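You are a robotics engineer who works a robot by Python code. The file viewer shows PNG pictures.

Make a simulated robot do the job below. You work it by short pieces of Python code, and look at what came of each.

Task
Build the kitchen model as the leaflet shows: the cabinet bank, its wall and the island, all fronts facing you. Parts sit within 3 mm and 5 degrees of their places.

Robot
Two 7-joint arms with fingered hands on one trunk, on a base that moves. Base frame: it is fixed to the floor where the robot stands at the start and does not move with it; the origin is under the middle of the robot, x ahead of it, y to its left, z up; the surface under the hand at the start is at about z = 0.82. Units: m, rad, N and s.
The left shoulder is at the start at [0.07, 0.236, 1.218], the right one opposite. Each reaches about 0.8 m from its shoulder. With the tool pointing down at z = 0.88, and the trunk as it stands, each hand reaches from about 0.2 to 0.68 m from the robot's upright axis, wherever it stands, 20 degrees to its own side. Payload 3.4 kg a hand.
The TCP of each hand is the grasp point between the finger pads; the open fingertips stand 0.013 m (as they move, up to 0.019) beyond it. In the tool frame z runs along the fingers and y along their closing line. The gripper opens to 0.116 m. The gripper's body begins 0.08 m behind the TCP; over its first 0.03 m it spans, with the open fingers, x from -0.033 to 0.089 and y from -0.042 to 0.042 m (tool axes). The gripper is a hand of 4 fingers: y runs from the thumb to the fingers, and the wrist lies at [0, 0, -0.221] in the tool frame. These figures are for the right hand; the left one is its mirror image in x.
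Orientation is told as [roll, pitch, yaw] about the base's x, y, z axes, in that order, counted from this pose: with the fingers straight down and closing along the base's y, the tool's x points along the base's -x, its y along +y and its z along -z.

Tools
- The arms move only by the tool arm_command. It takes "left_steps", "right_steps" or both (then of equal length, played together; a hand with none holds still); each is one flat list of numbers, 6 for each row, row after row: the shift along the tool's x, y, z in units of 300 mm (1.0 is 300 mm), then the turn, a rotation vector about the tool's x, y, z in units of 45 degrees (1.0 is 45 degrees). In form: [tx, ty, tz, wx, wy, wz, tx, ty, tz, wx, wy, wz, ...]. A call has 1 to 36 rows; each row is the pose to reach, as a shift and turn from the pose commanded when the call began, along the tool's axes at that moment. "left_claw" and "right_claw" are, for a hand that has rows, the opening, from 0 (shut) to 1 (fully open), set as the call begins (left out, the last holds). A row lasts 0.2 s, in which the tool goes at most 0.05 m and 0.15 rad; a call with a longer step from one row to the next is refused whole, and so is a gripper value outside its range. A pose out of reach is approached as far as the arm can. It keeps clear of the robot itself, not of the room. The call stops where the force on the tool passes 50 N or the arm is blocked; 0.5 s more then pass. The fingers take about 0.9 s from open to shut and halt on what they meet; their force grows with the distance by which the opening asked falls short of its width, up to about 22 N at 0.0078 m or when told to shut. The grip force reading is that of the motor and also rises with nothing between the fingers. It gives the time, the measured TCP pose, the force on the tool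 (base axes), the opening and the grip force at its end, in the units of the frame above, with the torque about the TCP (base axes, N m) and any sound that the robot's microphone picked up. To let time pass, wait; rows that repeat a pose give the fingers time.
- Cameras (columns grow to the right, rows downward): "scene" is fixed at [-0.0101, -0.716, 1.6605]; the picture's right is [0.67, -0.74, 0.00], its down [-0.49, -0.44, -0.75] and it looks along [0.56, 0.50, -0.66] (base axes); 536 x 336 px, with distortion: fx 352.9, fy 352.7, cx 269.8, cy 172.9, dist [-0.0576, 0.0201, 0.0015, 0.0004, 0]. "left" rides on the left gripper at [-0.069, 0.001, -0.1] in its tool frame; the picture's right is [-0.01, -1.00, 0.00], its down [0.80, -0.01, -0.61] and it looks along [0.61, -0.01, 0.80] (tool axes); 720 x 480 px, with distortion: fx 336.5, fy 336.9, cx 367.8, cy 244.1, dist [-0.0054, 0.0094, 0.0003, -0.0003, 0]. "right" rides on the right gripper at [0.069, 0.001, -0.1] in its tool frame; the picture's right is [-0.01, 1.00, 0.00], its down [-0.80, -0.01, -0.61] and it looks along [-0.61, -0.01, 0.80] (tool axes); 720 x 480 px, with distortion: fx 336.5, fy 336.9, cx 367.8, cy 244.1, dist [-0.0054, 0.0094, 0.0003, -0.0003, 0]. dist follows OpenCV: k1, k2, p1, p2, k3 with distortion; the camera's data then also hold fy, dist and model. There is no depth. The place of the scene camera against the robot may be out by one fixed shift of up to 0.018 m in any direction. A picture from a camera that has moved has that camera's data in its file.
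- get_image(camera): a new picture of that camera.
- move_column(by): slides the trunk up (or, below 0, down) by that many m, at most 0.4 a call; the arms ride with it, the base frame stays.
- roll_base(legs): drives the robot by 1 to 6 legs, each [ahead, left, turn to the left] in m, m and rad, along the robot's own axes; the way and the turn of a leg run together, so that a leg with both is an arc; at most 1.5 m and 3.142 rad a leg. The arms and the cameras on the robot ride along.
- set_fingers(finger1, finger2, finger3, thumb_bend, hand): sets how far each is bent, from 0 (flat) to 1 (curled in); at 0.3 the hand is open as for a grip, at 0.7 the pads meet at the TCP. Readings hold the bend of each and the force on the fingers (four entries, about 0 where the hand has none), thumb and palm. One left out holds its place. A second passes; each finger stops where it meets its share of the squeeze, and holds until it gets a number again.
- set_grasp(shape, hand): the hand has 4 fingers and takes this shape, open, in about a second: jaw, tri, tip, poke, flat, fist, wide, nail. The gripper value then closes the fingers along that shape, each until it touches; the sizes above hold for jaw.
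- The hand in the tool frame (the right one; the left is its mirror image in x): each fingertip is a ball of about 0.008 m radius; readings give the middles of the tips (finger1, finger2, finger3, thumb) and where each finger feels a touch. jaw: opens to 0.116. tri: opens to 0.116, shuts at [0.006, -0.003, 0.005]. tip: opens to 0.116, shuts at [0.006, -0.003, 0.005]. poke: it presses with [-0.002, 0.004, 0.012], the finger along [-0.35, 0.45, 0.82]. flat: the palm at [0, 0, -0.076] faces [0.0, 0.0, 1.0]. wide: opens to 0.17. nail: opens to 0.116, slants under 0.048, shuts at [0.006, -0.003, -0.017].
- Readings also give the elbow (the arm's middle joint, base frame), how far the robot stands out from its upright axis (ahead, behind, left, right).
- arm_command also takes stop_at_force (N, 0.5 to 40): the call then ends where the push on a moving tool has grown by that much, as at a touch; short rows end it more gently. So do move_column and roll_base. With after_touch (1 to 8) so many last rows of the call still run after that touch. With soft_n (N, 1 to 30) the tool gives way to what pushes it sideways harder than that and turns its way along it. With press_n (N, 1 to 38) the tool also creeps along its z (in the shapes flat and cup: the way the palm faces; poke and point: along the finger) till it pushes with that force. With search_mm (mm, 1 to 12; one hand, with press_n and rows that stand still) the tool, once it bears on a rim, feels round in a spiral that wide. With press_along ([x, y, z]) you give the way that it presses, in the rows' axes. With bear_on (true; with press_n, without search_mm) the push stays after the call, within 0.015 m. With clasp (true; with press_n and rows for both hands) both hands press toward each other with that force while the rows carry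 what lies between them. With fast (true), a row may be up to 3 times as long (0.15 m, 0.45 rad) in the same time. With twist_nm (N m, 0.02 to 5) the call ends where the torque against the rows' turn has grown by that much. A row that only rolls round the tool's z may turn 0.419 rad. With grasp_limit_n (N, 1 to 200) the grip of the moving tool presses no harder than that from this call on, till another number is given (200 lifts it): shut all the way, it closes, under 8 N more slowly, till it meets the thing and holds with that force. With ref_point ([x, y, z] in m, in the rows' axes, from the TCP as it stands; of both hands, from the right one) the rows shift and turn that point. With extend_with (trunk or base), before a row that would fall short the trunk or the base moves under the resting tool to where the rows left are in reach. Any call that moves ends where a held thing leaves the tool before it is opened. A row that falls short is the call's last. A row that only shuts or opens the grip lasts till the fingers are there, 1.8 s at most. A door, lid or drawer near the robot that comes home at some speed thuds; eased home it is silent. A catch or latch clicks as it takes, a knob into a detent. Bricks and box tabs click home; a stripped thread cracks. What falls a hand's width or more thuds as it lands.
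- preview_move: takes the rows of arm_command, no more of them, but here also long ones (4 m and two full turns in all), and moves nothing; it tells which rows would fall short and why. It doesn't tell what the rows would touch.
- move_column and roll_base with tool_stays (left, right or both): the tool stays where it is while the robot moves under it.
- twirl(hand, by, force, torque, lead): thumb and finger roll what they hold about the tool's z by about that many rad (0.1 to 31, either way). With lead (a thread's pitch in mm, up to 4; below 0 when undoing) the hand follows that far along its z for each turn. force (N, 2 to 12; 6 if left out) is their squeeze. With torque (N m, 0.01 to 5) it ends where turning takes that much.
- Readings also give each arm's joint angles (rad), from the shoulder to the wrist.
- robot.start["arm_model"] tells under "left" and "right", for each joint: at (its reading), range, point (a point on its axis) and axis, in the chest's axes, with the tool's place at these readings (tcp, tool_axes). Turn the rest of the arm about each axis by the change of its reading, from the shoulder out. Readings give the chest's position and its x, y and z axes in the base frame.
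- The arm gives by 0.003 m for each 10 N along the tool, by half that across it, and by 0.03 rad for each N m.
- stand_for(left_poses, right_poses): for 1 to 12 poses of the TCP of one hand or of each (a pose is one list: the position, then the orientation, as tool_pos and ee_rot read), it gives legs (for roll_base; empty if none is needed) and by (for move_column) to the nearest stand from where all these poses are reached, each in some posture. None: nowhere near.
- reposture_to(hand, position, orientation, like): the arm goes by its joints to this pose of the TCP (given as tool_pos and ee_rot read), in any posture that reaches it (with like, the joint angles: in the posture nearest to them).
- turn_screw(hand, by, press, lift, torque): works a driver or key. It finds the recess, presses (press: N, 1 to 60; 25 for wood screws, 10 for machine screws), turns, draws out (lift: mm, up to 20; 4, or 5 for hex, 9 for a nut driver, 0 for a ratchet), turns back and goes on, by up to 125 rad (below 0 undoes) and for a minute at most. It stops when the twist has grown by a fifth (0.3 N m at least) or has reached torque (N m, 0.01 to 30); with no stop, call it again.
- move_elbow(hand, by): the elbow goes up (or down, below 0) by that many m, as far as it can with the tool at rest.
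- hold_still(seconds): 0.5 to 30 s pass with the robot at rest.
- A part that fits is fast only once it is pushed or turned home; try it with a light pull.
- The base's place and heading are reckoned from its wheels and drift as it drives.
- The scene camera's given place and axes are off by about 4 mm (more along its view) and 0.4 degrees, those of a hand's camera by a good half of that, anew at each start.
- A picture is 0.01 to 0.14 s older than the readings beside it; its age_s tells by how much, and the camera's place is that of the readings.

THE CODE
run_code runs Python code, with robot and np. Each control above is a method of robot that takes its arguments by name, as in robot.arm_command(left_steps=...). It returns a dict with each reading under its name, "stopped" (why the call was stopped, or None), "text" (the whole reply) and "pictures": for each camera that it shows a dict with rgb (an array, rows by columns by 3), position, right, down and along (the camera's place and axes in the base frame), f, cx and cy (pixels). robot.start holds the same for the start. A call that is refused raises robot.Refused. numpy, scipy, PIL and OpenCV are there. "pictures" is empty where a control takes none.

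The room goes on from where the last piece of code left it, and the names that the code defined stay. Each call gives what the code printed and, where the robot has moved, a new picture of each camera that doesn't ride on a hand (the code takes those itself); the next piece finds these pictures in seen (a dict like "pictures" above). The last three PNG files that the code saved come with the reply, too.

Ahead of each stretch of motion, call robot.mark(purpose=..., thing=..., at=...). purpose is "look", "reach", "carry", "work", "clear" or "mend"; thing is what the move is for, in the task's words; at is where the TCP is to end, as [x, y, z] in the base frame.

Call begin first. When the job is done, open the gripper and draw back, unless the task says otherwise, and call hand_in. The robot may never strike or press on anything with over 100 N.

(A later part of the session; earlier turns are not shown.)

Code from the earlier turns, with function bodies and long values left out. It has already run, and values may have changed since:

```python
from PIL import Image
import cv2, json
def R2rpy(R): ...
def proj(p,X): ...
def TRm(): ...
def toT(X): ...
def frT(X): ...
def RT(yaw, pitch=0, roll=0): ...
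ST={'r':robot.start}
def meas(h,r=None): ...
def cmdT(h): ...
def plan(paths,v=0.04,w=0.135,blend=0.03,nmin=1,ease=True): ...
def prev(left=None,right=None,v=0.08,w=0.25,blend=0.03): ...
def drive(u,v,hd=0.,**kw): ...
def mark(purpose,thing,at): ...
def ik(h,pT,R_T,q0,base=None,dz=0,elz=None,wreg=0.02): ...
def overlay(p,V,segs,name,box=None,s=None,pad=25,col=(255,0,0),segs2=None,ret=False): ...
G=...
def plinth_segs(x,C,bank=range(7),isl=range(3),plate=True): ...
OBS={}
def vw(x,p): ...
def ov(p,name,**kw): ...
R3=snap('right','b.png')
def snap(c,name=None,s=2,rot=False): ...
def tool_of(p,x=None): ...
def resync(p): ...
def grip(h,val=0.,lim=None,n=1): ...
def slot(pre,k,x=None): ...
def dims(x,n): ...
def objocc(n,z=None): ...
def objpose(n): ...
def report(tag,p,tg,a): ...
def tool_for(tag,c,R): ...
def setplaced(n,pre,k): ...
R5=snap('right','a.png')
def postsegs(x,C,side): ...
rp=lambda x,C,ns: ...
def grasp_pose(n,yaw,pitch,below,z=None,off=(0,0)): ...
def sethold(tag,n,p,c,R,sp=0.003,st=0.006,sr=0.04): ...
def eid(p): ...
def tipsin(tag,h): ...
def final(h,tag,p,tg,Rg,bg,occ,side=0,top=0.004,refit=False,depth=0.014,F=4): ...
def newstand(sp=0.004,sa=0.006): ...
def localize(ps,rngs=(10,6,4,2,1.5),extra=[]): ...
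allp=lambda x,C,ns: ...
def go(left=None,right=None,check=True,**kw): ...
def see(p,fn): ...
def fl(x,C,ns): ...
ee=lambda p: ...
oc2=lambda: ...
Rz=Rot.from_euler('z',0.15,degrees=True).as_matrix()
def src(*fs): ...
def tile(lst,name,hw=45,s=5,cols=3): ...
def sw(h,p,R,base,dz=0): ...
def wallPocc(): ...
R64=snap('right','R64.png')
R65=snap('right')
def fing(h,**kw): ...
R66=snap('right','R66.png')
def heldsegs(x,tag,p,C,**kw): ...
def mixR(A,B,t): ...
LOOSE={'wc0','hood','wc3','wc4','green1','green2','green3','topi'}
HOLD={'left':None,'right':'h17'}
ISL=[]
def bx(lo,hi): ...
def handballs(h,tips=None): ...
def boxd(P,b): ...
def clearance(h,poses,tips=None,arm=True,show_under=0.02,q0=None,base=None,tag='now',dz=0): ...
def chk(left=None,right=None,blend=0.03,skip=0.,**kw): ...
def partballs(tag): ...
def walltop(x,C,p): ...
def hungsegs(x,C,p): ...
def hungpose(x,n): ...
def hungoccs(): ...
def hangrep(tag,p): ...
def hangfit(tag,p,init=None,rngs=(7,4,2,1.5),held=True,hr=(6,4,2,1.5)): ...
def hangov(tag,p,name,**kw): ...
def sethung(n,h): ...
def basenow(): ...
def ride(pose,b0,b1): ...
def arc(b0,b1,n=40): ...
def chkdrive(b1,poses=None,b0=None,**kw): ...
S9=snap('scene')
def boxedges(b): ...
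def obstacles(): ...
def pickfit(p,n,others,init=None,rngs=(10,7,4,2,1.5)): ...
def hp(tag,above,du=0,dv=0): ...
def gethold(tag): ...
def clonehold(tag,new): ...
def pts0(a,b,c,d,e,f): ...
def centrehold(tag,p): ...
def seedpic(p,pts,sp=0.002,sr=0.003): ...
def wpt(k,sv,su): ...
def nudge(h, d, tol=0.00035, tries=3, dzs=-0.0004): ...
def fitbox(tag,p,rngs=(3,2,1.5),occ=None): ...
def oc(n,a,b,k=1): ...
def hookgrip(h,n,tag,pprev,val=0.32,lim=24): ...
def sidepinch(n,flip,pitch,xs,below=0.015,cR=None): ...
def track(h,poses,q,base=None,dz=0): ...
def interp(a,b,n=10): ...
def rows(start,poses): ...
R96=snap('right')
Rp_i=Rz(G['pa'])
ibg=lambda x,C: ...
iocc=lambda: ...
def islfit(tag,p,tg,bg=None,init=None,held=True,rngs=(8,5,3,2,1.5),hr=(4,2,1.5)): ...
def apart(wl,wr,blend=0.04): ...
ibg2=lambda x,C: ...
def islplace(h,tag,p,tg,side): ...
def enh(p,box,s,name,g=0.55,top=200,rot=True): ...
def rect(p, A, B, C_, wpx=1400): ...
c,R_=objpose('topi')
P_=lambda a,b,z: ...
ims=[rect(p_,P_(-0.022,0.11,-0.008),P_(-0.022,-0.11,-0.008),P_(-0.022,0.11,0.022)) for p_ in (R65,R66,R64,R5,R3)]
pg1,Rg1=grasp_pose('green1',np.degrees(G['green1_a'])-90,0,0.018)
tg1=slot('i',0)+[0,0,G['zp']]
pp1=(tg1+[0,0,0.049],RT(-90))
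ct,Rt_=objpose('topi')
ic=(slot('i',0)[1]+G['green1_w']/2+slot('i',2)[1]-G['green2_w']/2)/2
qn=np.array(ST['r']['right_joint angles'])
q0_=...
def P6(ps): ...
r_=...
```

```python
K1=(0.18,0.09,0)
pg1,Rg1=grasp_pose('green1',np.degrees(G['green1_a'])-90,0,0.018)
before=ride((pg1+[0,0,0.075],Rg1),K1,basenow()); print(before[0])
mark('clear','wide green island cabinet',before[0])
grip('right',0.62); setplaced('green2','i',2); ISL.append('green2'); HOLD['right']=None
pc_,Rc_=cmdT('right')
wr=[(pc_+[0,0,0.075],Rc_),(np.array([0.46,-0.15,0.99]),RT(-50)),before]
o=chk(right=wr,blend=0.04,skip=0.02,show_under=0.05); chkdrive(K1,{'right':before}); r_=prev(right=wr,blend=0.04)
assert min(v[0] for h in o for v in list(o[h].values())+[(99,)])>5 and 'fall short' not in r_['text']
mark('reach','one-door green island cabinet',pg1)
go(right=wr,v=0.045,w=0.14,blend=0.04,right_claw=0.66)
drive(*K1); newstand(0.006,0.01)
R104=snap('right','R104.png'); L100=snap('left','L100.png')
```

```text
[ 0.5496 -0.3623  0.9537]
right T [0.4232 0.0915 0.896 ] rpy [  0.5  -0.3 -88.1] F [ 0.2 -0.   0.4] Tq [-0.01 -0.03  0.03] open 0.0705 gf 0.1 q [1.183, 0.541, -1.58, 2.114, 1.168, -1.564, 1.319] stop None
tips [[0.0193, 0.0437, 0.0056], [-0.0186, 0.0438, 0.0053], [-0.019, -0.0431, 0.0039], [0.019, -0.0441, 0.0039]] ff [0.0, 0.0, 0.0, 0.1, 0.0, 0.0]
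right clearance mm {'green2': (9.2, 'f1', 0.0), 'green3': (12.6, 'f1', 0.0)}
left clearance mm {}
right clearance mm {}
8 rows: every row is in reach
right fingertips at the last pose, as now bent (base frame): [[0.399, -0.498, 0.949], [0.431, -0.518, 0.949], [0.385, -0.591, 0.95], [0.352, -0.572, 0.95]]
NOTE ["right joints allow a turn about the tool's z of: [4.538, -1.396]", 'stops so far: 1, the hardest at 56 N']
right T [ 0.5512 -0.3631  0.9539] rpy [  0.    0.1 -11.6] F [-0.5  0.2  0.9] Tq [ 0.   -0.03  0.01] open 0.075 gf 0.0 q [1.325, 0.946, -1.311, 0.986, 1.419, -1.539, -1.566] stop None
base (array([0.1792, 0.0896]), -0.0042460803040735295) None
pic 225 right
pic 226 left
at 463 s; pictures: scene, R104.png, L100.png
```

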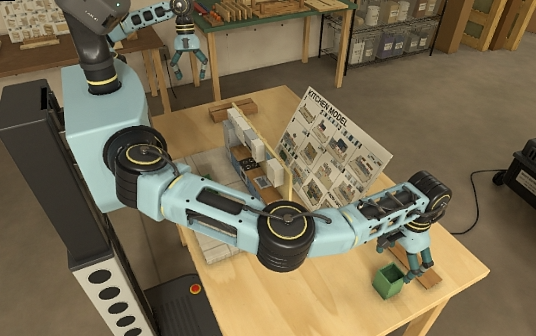

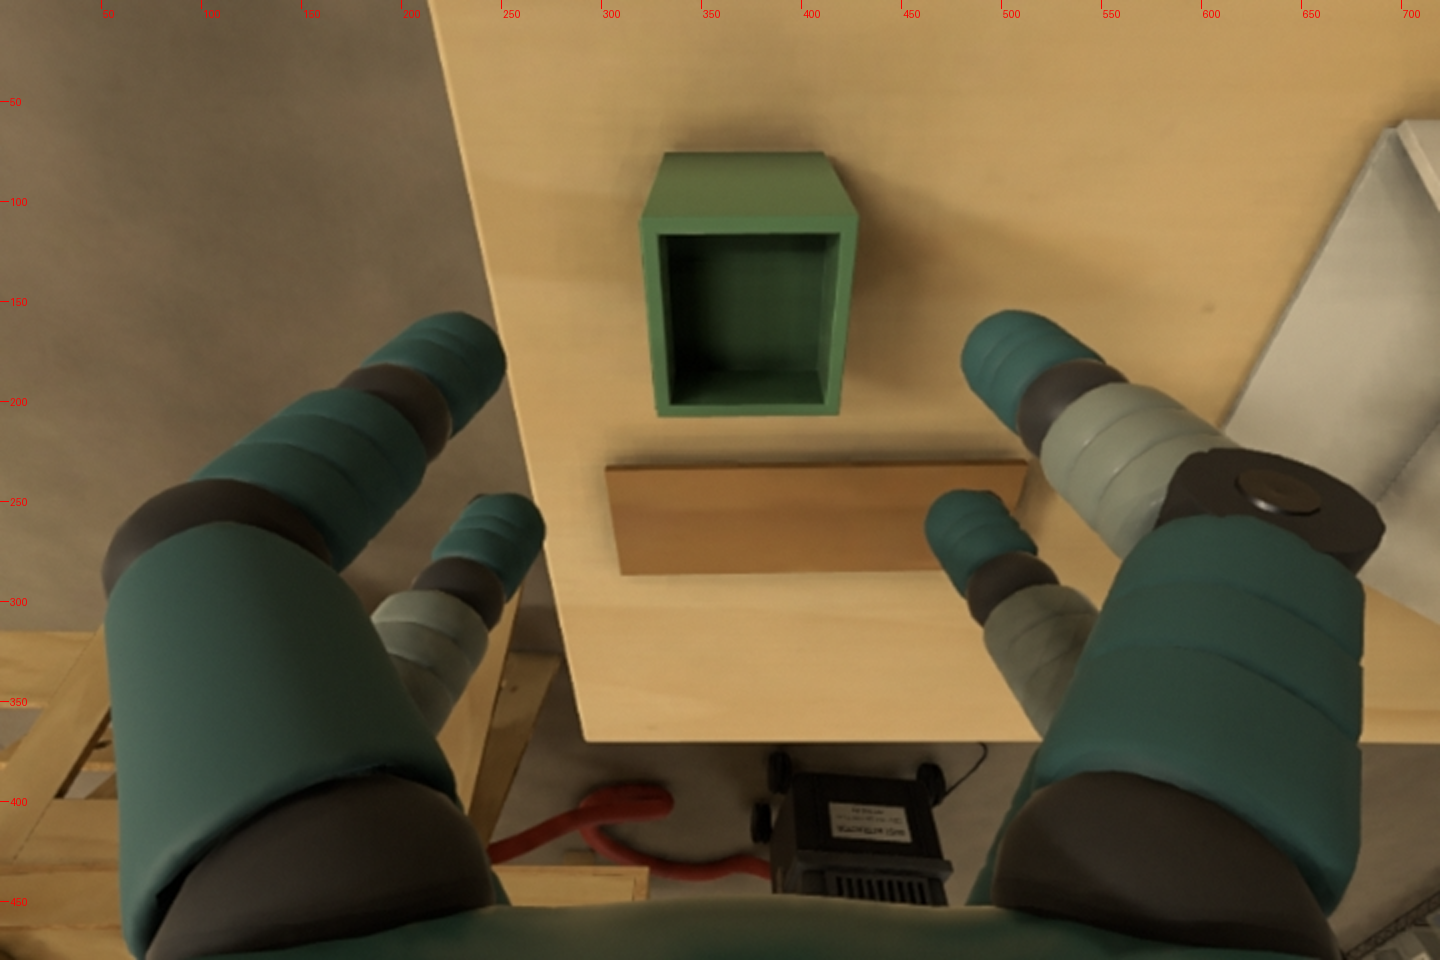

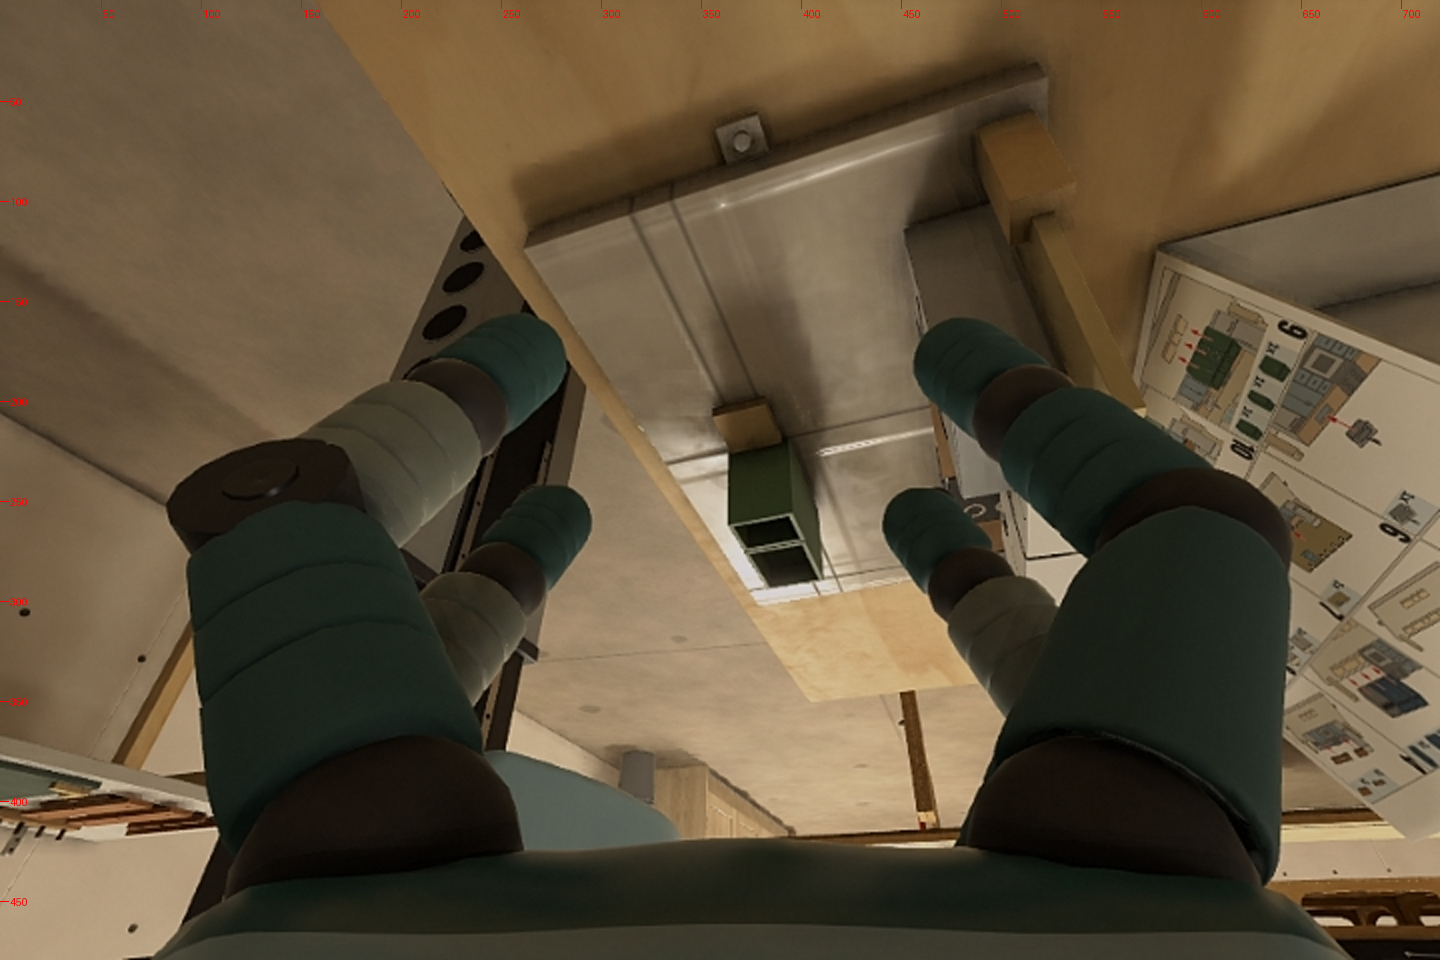

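```python
see(R104,lambda x,C:rp(x,C,['green1'])+fl(x,C,['topi'])); R104['occ']=lambda:[objocc('green1')]
see(L100,lambda x,C:ibg(x,C)+postsegs(x,C,'l')+allp(x,C,['fridge'])); L100['occ']=lambda:iocc()+oc2()+[wallPocc()]
localize([L100,R104],rngs=(12,8,5,3,2,1.5))
ov(R104,'a.png',box=(280,50,540,310),s=3); ov(L100,'b.png',box=(330,40,560,310),s=3)
S10=snap('scene'); tile([(S10,(388,282),22),(S9,(388,282),22),(S9,(243,275),22)],'c.png')
```

```text
n 754 med px 0.2
stand 13 tool shift mm [ 2.7 -3.8  0. ] dheading deg -0.15
pic 227 scene
at 463 s; pictures: a.png, b.png, c.png
```

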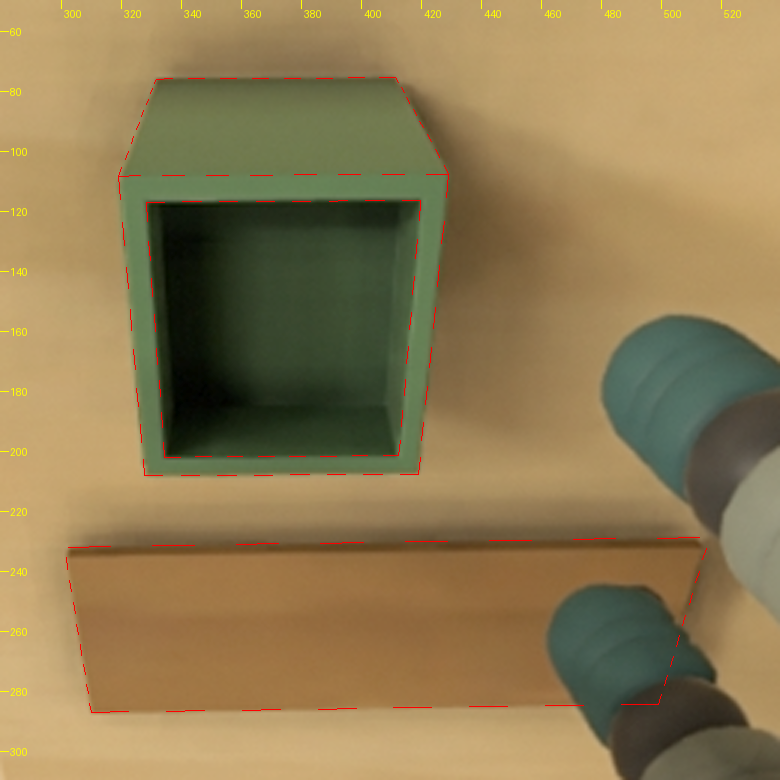

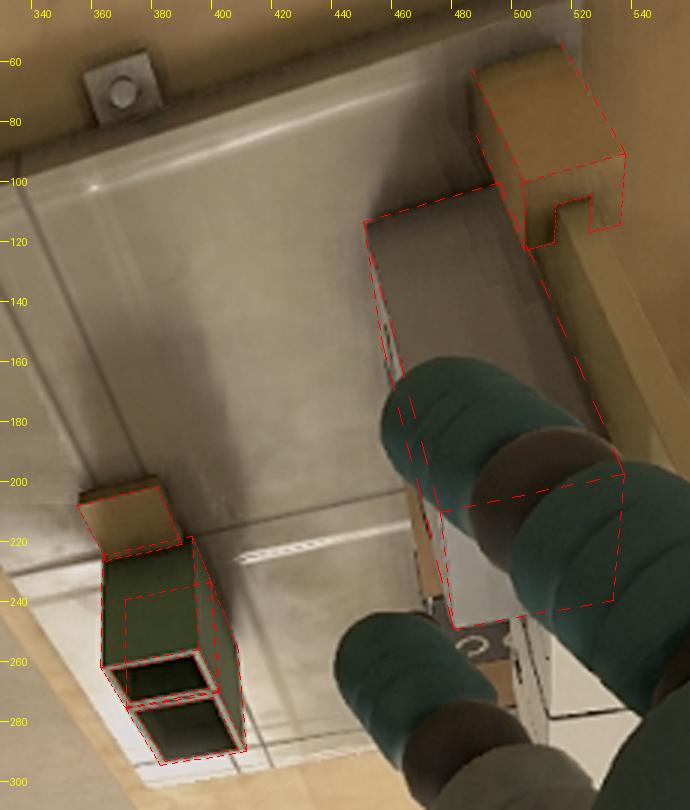

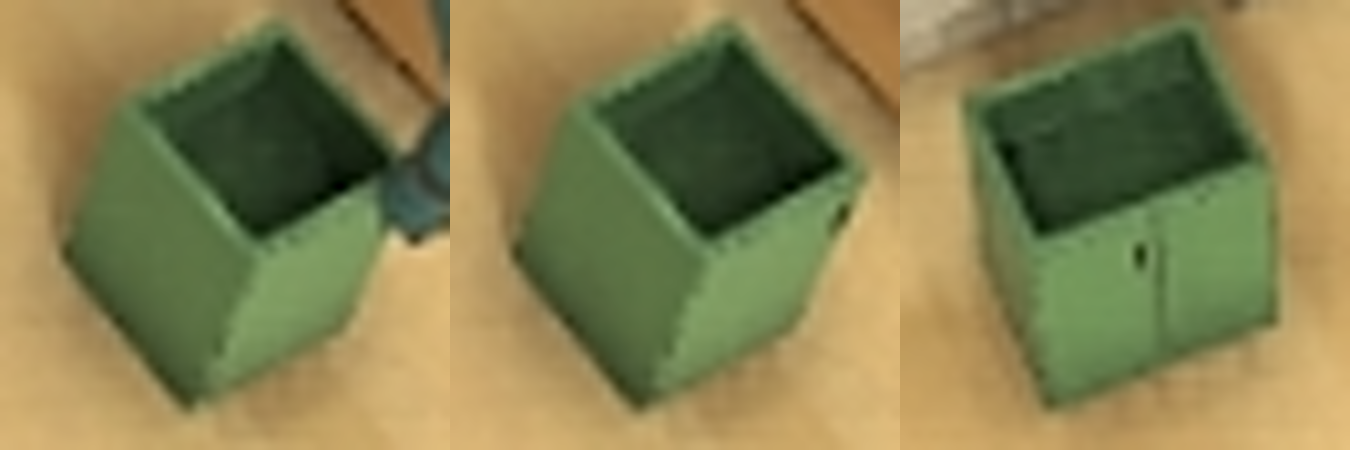

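```python
print(pg1,np.degrees(R2rpy(Rg1)).round(2), dims(G,'green1'), objpose('green1')[0], np.degrees(G['green1_a']))
print(cmdT('right')[0], meas('right')[0], tool_of(R104)[0] if 'R104' in globals() else None)
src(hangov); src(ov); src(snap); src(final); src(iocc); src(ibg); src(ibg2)
print(HOLD,LOOSE,ISL)
```

```text
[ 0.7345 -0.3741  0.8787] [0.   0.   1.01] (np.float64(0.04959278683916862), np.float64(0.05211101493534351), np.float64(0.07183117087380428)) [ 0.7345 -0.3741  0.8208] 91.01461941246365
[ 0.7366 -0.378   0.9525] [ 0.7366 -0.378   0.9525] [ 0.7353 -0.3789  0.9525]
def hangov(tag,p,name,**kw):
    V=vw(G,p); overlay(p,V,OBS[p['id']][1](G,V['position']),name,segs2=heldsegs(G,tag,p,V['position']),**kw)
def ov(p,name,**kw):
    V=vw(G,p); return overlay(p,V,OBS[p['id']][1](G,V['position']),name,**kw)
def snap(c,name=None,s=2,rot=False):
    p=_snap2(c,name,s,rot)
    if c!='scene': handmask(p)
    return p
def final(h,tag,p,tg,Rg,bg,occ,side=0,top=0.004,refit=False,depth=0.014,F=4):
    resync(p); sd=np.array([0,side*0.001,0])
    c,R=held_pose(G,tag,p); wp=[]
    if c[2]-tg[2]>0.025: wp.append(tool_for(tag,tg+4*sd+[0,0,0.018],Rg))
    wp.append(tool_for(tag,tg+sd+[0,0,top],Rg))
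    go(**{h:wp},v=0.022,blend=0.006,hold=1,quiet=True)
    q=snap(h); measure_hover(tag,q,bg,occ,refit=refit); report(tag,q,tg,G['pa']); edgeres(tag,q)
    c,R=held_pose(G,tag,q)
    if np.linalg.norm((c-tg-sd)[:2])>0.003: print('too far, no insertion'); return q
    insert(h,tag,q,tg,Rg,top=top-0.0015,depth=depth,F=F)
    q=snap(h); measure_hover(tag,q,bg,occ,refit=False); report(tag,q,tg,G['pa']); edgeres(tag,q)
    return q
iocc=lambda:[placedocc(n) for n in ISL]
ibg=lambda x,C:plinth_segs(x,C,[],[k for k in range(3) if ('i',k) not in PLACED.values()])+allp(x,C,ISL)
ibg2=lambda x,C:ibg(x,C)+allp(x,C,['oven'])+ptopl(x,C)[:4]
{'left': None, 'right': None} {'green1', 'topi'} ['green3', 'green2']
at 463 s; pictures: none, as the robot has not moved
```

```python
resync(R104)
print(chk(right=[(pg1+[0,0,0.03],Rg1),(pg1,Rg1)],blend=0.015))
tg1=slot('i',0)+[0,0,G['zp']]; print(tg1)
ov(R104,'a.png')
```

```text
tool by camera [ 0.7353 -0.3789  0.9525] [-0.    0.11  1.  ]
right clearance mm {'green1': (12.4, 'f3', 0.83)}
{'right': {'green1': (12.4, 'f3', 0.83)}}
[0.4233 0.1897 0.8479]
at 463 s; pictures: a.png
```

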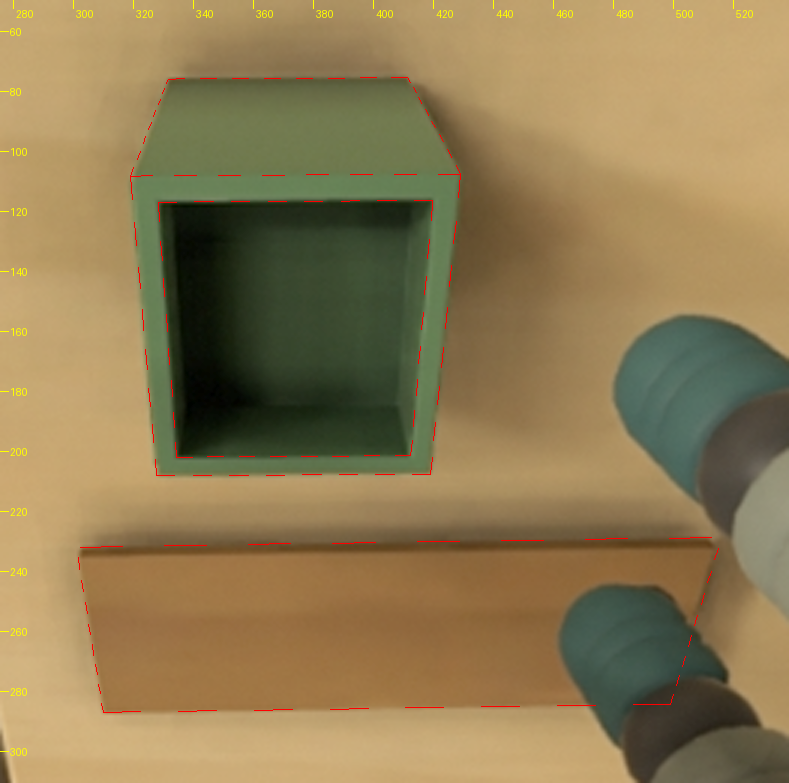

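```python
go(right=[(pg1+[0,0,0.03],Rg1),(pg1,Rg1)],v=0.03,blend=0.015,hold=1,right_claw=0.6,quiet=True)
R105=snap('right'); pickfit(R105,'green1',['topi'],init=ee(R104),rngs=(6,4,2,1.5))
t,Rt=tool_of(R105); print(((t-pg1)*1000).round(1),np.degrees(R2rpy(Rt)).round(2)); ov(R105,'a.png')
print(ST['r']['right_fingertips'])
```

```text
NOTE ["right joints allow a turn about the tool's z of: [4.538, -1.396]", 'stops so far: 1, the hardest at 56 N']
pic 228 right
n 382 med px 0.2
e [-0.0007, -0.0007, -0.0008, -0.0029, 0.0004, 0.0001]
[-1.3  0.   1.7] [-0.03  0.16  0.97]
[[0.0193, 0.0425, 0.0052], [-0.0192, 0.0423, 0.0053], [-0.0189, -0.0433, 0.0048], [0.0194, -0.0425, 0.0041]]
at 464 s; pictures: scene, a.png
```

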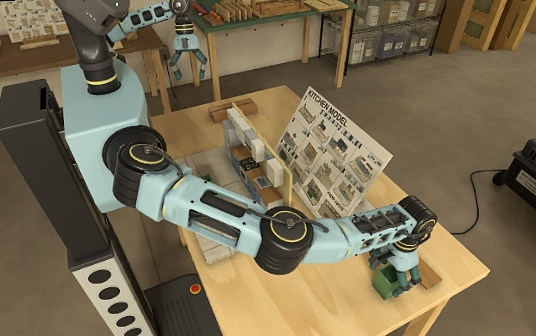

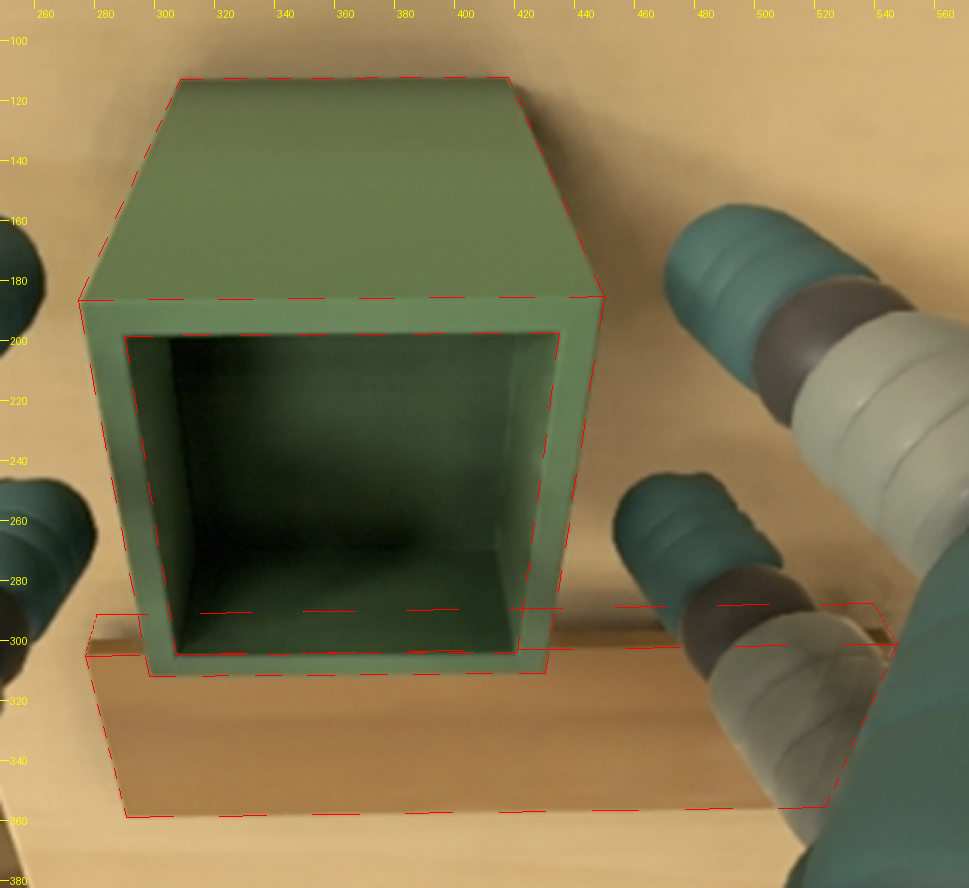

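```python
r=grip('right',0.34,14)
R106=snap('right'); see(R106,lambda x,C:[])
for i in range(6): G[eid(R106)+str(i)]=ee(R105)[i]
sethold('h24','green1',R106,*objpose('green1'))
f=np.array(R106['st']['right_fingertips']); ff=np.array(R106['st']['right_finger forces'])[[0,1,2,4]]; print(ff); G['h24_p1']=float(f[:,1].mean())
fitbox('h24',R106,rngs=(5,3,2,1.5)); report('h24',R106,objpose('green1')[0],G['green1_a']); tipsin('h24','right'); ov(R106,'a.png')
```

```text
right T [ 0.7356 -0.3722  0.8797] rpy [ 0.1 -0.1  1.1] F [ 0.7  0.4 -0.1] Tq [0.01 0.01 0.  ] open 0.0448 gf 14.0 q [1.187, 0.883, -1.311, 0.902, 1.407, -1.388, -1.587] stop None
tips [[0.0182, 0.0314, 0.0056], [-0.0187, 0.0305, 0.0037], [-0.0184, -0.0301, 0.0045], [0.0185, -0.0298, 0.0039]] ff [12.8, 12.2, 12.1, 0.0, 13.0, 0.0]
['right_touch: [[0.0192, 0.0256, 0.0054], [-0.0176, 0.0256, 0.0041], [-0.0189, -0.0244, 0.0038], [0.019, -0.0242, 0.0038]]']
pic 229 right
[12.8 12.2 12.1 13. ]
n 234 med px 0.14 h24_p0=-0.0008(0.1) h24_r0=0.0013(1.0) h24_p1=0.0013(0.3) h24_r1=0.0054(4.6) h24_p2=0.0589(0.1) h24_r2=-0.0330(2.2)
edge res [0.2, 0.0, -0.0, -0.0, -0.0, -0.2, -0.0, 0.2, -0.0, -0.1, -1.1]
part bottom [ 0.7341 -0.3728  0.8213] minus target [-0.4  1.3  0.4] rot [ 0.07  0.31 -1.89]
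tips in part [[29.3, 20.0, 53.5], [29.6, -16.9, 55.4], [-31.0, -18.6, 54.3], [-31.9, 18.3, 54.9]]
at 465 s; pictures: scene, a.png
```

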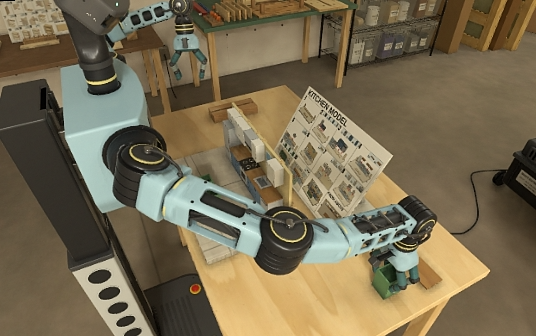

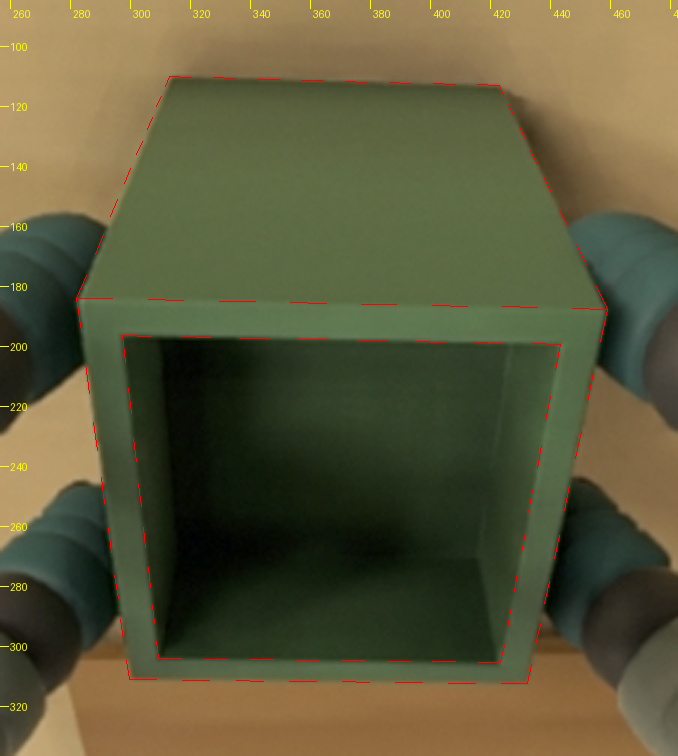

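```python
HOLD['right']='h24'; LOOSE.discard('green1'); resync(R106)
t0,R0_=tool_of(R106)
ph,Rh=tool_for('h24',tg1+[0,0.008,0.022],Rp_i); print(ph,np.degrees(R2rpy(Rh)))
path=[(t0+[-0.005,0.003,0.07],R0_),(np.array([0.60,-0.27,0.995]),mixR(R0_,Rh,0.3)),(np.array([0.46,-0.08,1.0]),mixR(R0_,Rh,0.7)),(np.array([0.425,0.12,0.995]),Rh),(np.array([ph[0],ph[1]+0.008,0.992]),Rh),(ph,Rh)]
chk(right=path,blend=0.025,skip=0.03)
print(prev(right=path))
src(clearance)
```

```text
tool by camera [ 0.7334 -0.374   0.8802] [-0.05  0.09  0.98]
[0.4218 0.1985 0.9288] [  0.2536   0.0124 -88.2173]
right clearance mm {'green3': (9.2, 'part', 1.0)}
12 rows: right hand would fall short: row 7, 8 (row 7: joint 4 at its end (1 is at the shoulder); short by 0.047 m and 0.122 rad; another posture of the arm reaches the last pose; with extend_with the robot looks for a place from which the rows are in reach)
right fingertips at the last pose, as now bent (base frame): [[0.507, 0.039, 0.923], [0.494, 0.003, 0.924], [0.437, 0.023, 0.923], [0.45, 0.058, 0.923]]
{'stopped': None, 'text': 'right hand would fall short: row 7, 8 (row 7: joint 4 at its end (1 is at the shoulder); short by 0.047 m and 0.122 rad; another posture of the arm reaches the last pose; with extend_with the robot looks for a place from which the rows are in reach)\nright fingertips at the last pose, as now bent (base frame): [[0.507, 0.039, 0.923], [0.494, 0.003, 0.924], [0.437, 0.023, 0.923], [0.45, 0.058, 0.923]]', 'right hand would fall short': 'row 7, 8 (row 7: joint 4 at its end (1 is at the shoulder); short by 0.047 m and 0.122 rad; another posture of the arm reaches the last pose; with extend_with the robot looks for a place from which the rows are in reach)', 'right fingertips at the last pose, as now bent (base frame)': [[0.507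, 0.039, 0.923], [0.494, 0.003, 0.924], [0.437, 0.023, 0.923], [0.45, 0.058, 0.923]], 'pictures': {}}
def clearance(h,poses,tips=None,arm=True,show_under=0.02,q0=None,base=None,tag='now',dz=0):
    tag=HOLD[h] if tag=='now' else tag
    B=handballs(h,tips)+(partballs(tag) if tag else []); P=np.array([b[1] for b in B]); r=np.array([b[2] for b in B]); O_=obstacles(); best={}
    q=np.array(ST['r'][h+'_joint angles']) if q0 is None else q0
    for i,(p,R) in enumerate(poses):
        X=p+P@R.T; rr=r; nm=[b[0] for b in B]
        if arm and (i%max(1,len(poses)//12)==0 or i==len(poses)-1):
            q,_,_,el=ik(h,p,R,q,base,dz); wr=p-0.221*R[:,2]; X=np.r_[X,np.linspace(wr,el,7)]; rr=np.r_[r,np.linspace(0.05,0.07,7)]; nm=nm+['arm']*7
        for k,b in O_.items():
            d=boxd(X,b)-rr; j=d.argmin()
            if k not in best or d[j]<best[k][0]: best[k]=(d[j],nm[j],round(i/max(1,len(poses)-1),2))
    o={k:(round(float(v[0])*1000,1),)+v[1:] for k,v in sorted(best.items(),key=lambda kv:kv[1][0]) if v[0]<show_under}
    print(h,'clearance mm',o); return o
at 465 s; pictures: scene
```

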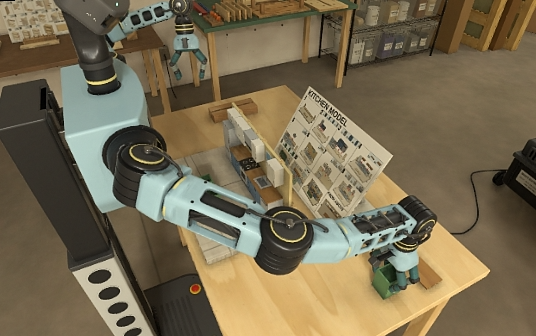

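```python
for uu in (0.50,0.51,0.52):
    path=[(t0+[-0.005,0.003,0.07],R0_),(np.array([0.62,-0.28,0.995]),mixR(R0_,Rh,0.3)),(np.array([uu+0.005,-0.15,1.0]),mixR(R0_,Rh,0.65)),(np.array([uu-0.005,-0.04,1.0]),mixR(R0_,Rh,0.85)),(np.array([0.43,0.12,0.995]),Rh),(np.array([ph[0],ph[1]+0.008,0.992]),Rh),(ph,Rh)]
    chk(right=path,blend=0.025,skip=0.03,show_under=0.04)
    S,n=plan({'right':path},0.025,0.1,0.025)
    r=robot.preview_move(right_steps=rows(cmdT('right'),S['right'][:36])); print(uu,n,r['text'][:200])
```

```text
right clearance mm {'green3': (9.2, 'part', 1.0), 'wc4': (15.0, 'f2', 0.59), 'green2': (24.4, 'part', 0.86), 'table': (30.1, 'part', 0.0), 'plate': (30.9, 'part', 1.0), 'bank': (35.6, 'part', 0.58), 'wall': (37.3, 'f2', 0.55)}
0.5 34 every row is in reach
right fingertips at the last pose, as now bent (base frame): [[0.507, 0.039, 0.923], [0.494, 0.003, 0.924], [0.437, 0.023, 0.923], [0.45, 0.058, 0.923]]
right clearance mm {'wc4': (6.2, 'f2', 0.59), 'green3': (9.2, 'part', 1.0), 'green2': (24.4, 'part', 0.85), 'wall': (27.5, 'f2', 0.54), 'bank': (29.6, 'part', 0.58), 'table': (30.0, 'part', 0.0), 'plate': (30.9, 'part', 1.0)}
0.51 34 every row is in reach
right fingertips at the last pose, as now bent (base frame): [[0.507, 0.039, 0.923], [0.494, 0.003, 0.924], [0.437, 0.023, 0.923], [0.45, 0.058, 0.923]]
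right clearance mm {'wc4': (-1.4, 'f2', 0.59), 'green3': (9.2, 'part', 1.0), 'wall': (17.8, 'f2', 0.53), 'green2': (24.4, 'part', 0.86), 'bank': (25.8, 'part', 0.58), 'table': (30.1, 'part', 0.0), 'plate': (30.9, 'part', 1.0), 'wc4hook': (36.8, 'f2', 0.59)}
0.52 34 every row is in reach
right fingertips at the last pose, as now bent (base frame): [[0.507, 0.039, 0.923], [0.494, 0.003, 0.924], [0.437, 0.023, 0.923], [0.45, 0.058, 0.923]]
at 465 s; pictures: scene
```

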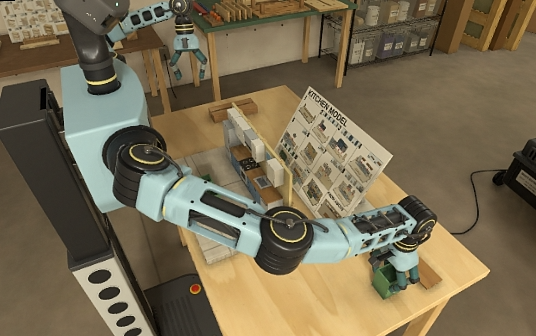

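```python
path=[(t0+[-0.005,0.003,0.07],R0_),(np.array([0.62,-0.29,0.995]),mixR(R0_,Rh,0.3)),(np.array([0.51,-0.18,1.0]),mixR(R0_,Rh,0.7)),(np.array([0.488,-0.07,1.0]),mixR(R0_,Rh,0.95)),(np.array([0.45,0.04,1.0]),Rh),(np.array([0.425,0.14,0.995]),Rh),(np.array([ph[0],ph[1]+0.008,0.992]),Rh),(ph,Rh)]
chk(right=path,blend=0.025,skip=0.03,show_under=0.04)
S,n=plan({'right':path},0.025,0.1,0.025)
r=robot.preview_move(right_steps=rows(cmdT('right'),S['right'][:36])); print(n,r['text'][:200])
b=basenow(); print(b, ST['r']['chest_position'] if 'chest_position' in ST['r'] else [k for k in ST['r'] if 'chest' in k])
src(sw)
print([round(float(sw('right',p_,R_)),3) for p_,R_ in S['right'][8:28]])
print(cmdT('left')[0])
```

```text
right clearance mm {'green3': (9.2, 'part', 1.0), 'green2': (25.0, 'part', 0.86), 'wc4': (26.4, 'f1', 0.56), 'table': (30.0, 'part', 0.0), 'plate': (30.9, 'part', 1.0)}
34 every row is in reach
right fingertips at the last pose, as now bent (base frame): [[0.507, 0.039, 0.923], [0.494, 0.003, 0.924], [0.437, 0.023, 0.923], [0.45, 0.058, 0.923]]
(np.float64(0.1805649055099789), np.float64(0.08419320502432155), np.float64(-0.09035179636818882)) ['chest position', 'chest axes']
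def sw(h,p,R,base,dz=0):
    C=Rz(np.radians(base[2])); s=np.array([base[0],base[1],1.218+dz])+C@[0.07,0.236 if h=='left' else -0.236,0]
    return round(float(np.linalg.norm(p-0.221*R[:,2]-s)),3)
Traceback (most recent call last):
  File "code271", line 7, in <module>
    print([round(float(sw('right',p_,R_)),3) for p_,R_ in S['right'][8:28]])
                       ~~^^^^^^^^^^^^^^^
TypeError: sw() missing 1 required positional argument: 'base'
at 465 s; pictures: scene
```

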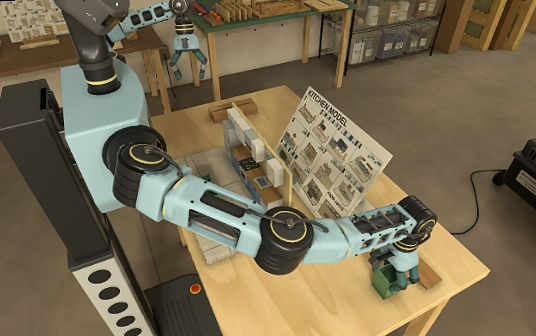

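```python
print([sw('right',p_,R_,b) for p_,R_ in S['right'][8:28]])
mark('carry','island 1-door cabinet',tool_for('h24',tg1+[0,0,-0.009],Rp_i)[0])
go(right=path,v=0.03,w=0.12,blend=0.025,hold=1)
R107=snap('right','b.png')
islfit('h24',R107,tg1); hangov('h24',R107,'a.png',box=(150,0,720,400),s=2)
```

```text
[0.391, 0.369, 0.347, 0.325, 0.304, 0.284, 0.265, 0.255, 0.251, 0.249, 0.249, 0.25, 0.253, 0.257, 0.264, 0.273, 0.284, 0.298, 0.313, 0.33]
NOTE ["right joints allow a turn about the tool's z of: [1.222, -4.887]", 'stops so far: 1, the hardest at 56 N']
right T [0.4211 0.2006 0.9272] rpy [  0.6   0.1 -88.2] F [-0.3  0.4 -0.9] Tq [-0.04 -0.   -0.01] open 0.0447 gf 13.8 q [1.286, -0.106, -1.655, 1.852, 1.271, -1.602, 1.934] stop None
pic 230 right
n 325 med px 0.22 h24_p0=-0.0008(0.1) h24_r0=0.0081(1.0) h24_p1=0.0014(0.1) h24_r1=0.0050(1.9) h24_p2=0.0589(0.1) h24_r2=-0.0326(1.8)
edge res [-0.2, 0.1, -0.0, -1.1, -0.1, 0.1, -0.0, 0.1, -0.5, 0.3, -0.5]
n 216 med px 0.15
e [ 0.0011  0.0016  0.0031  0.0013 -0.0007 -0.0006]
part bottom [0.4234 0.1962 0.8685] minus target [ 0.1  6.4 20.6] rot [ 0.41 -0.49 -0.06]
at 472 s; pictures: scene, b.png, a.png
```

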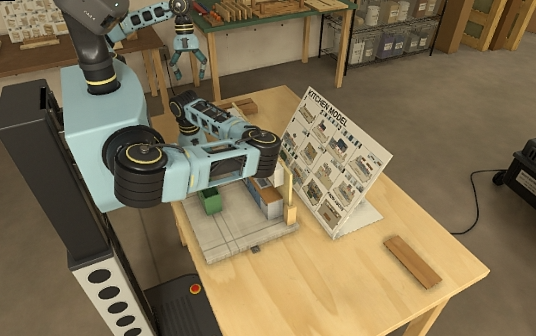

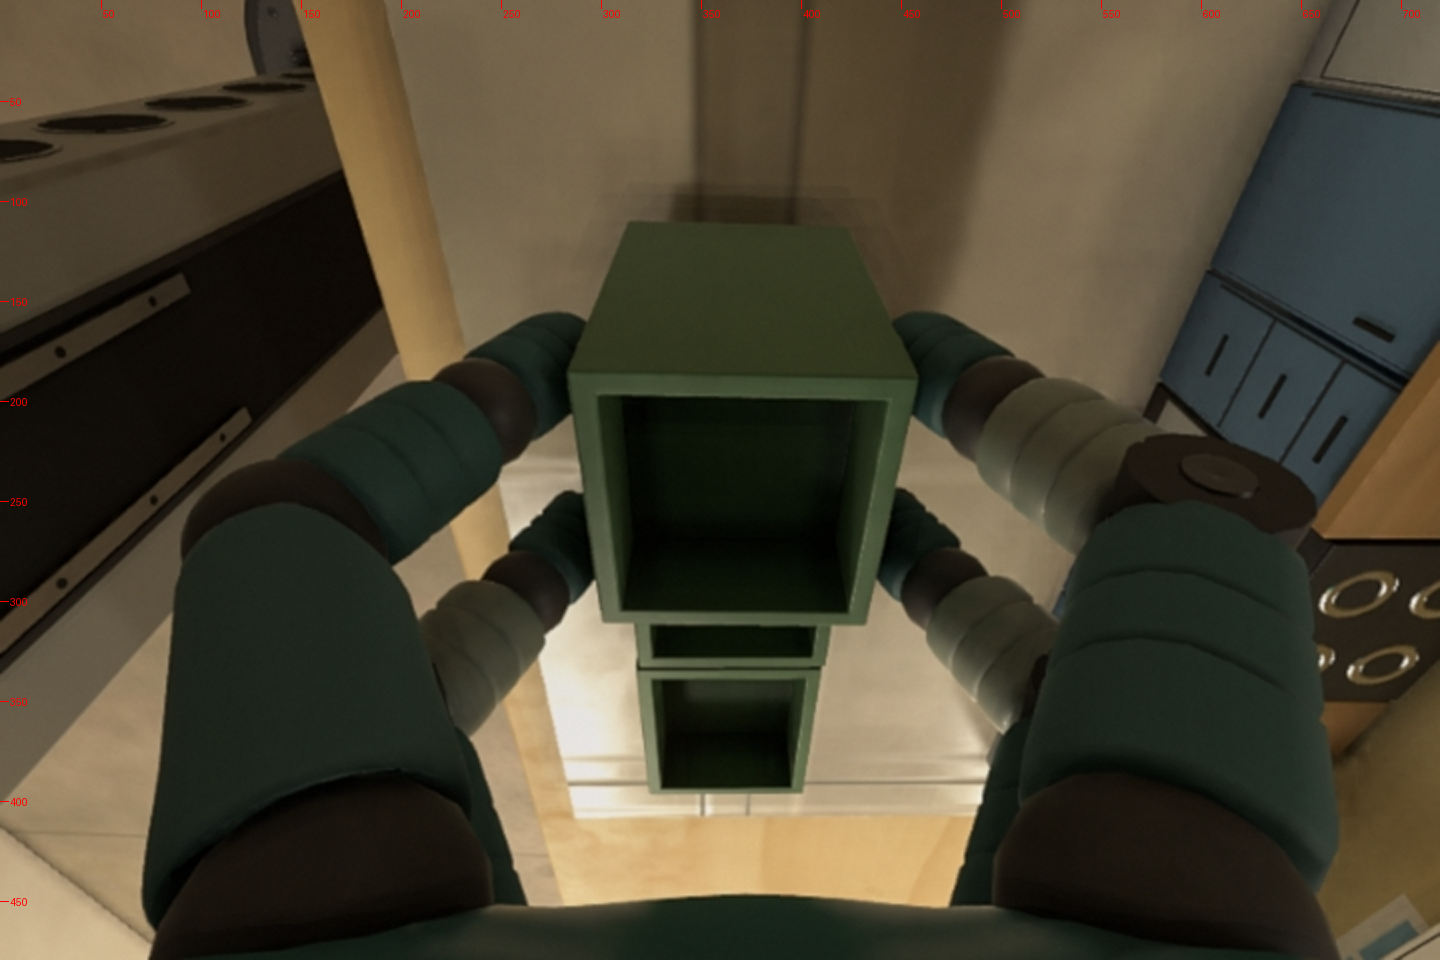

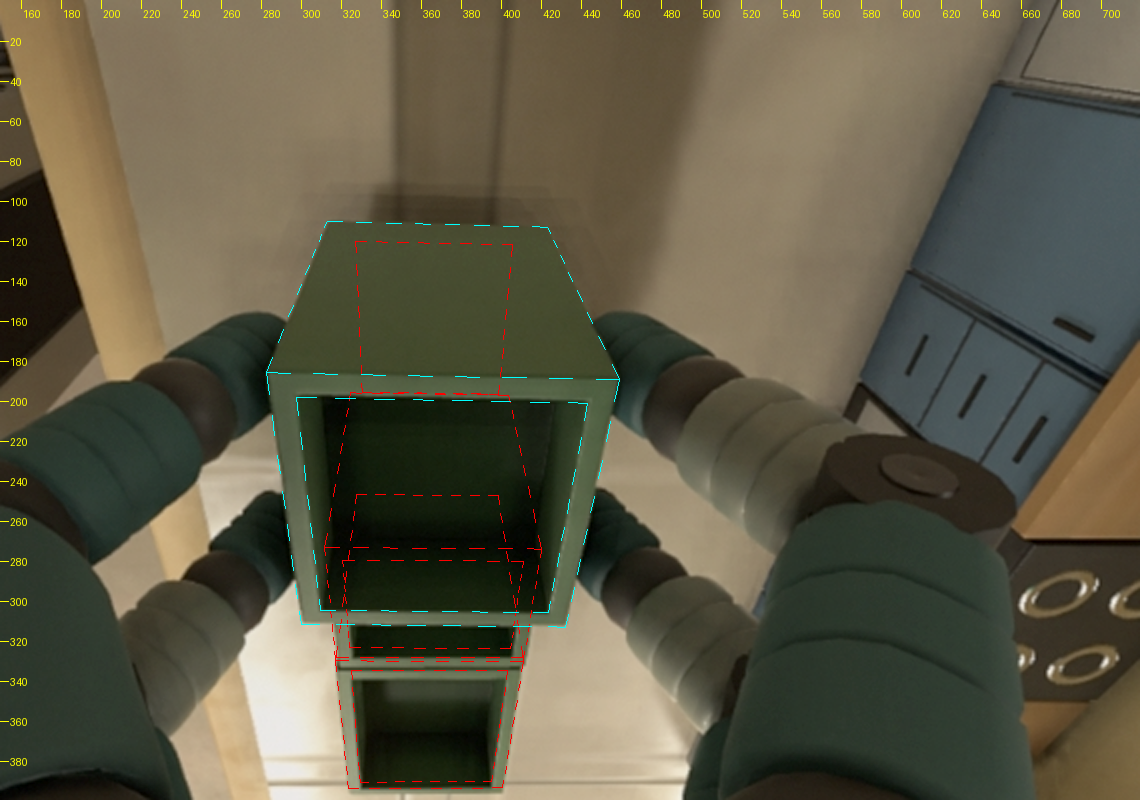

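```python
L101=snap('left','b.png')
see(L101,lambda x,C:plinth_segs(x,C,[],[0])+allp(x,C,ISL))
for i in range(6): G[eid(L101)+str(i)]=ee(L100)[i]
V=vw(G,L101)
overlay(L101,V,OBS[L101['id']][1](G,V['position']),'a.png',segs2=heldsegs(G,'h24',R107,V['position']))
```

```text
pic 231 left
at 472 s; pictures: b.png, a.png
```

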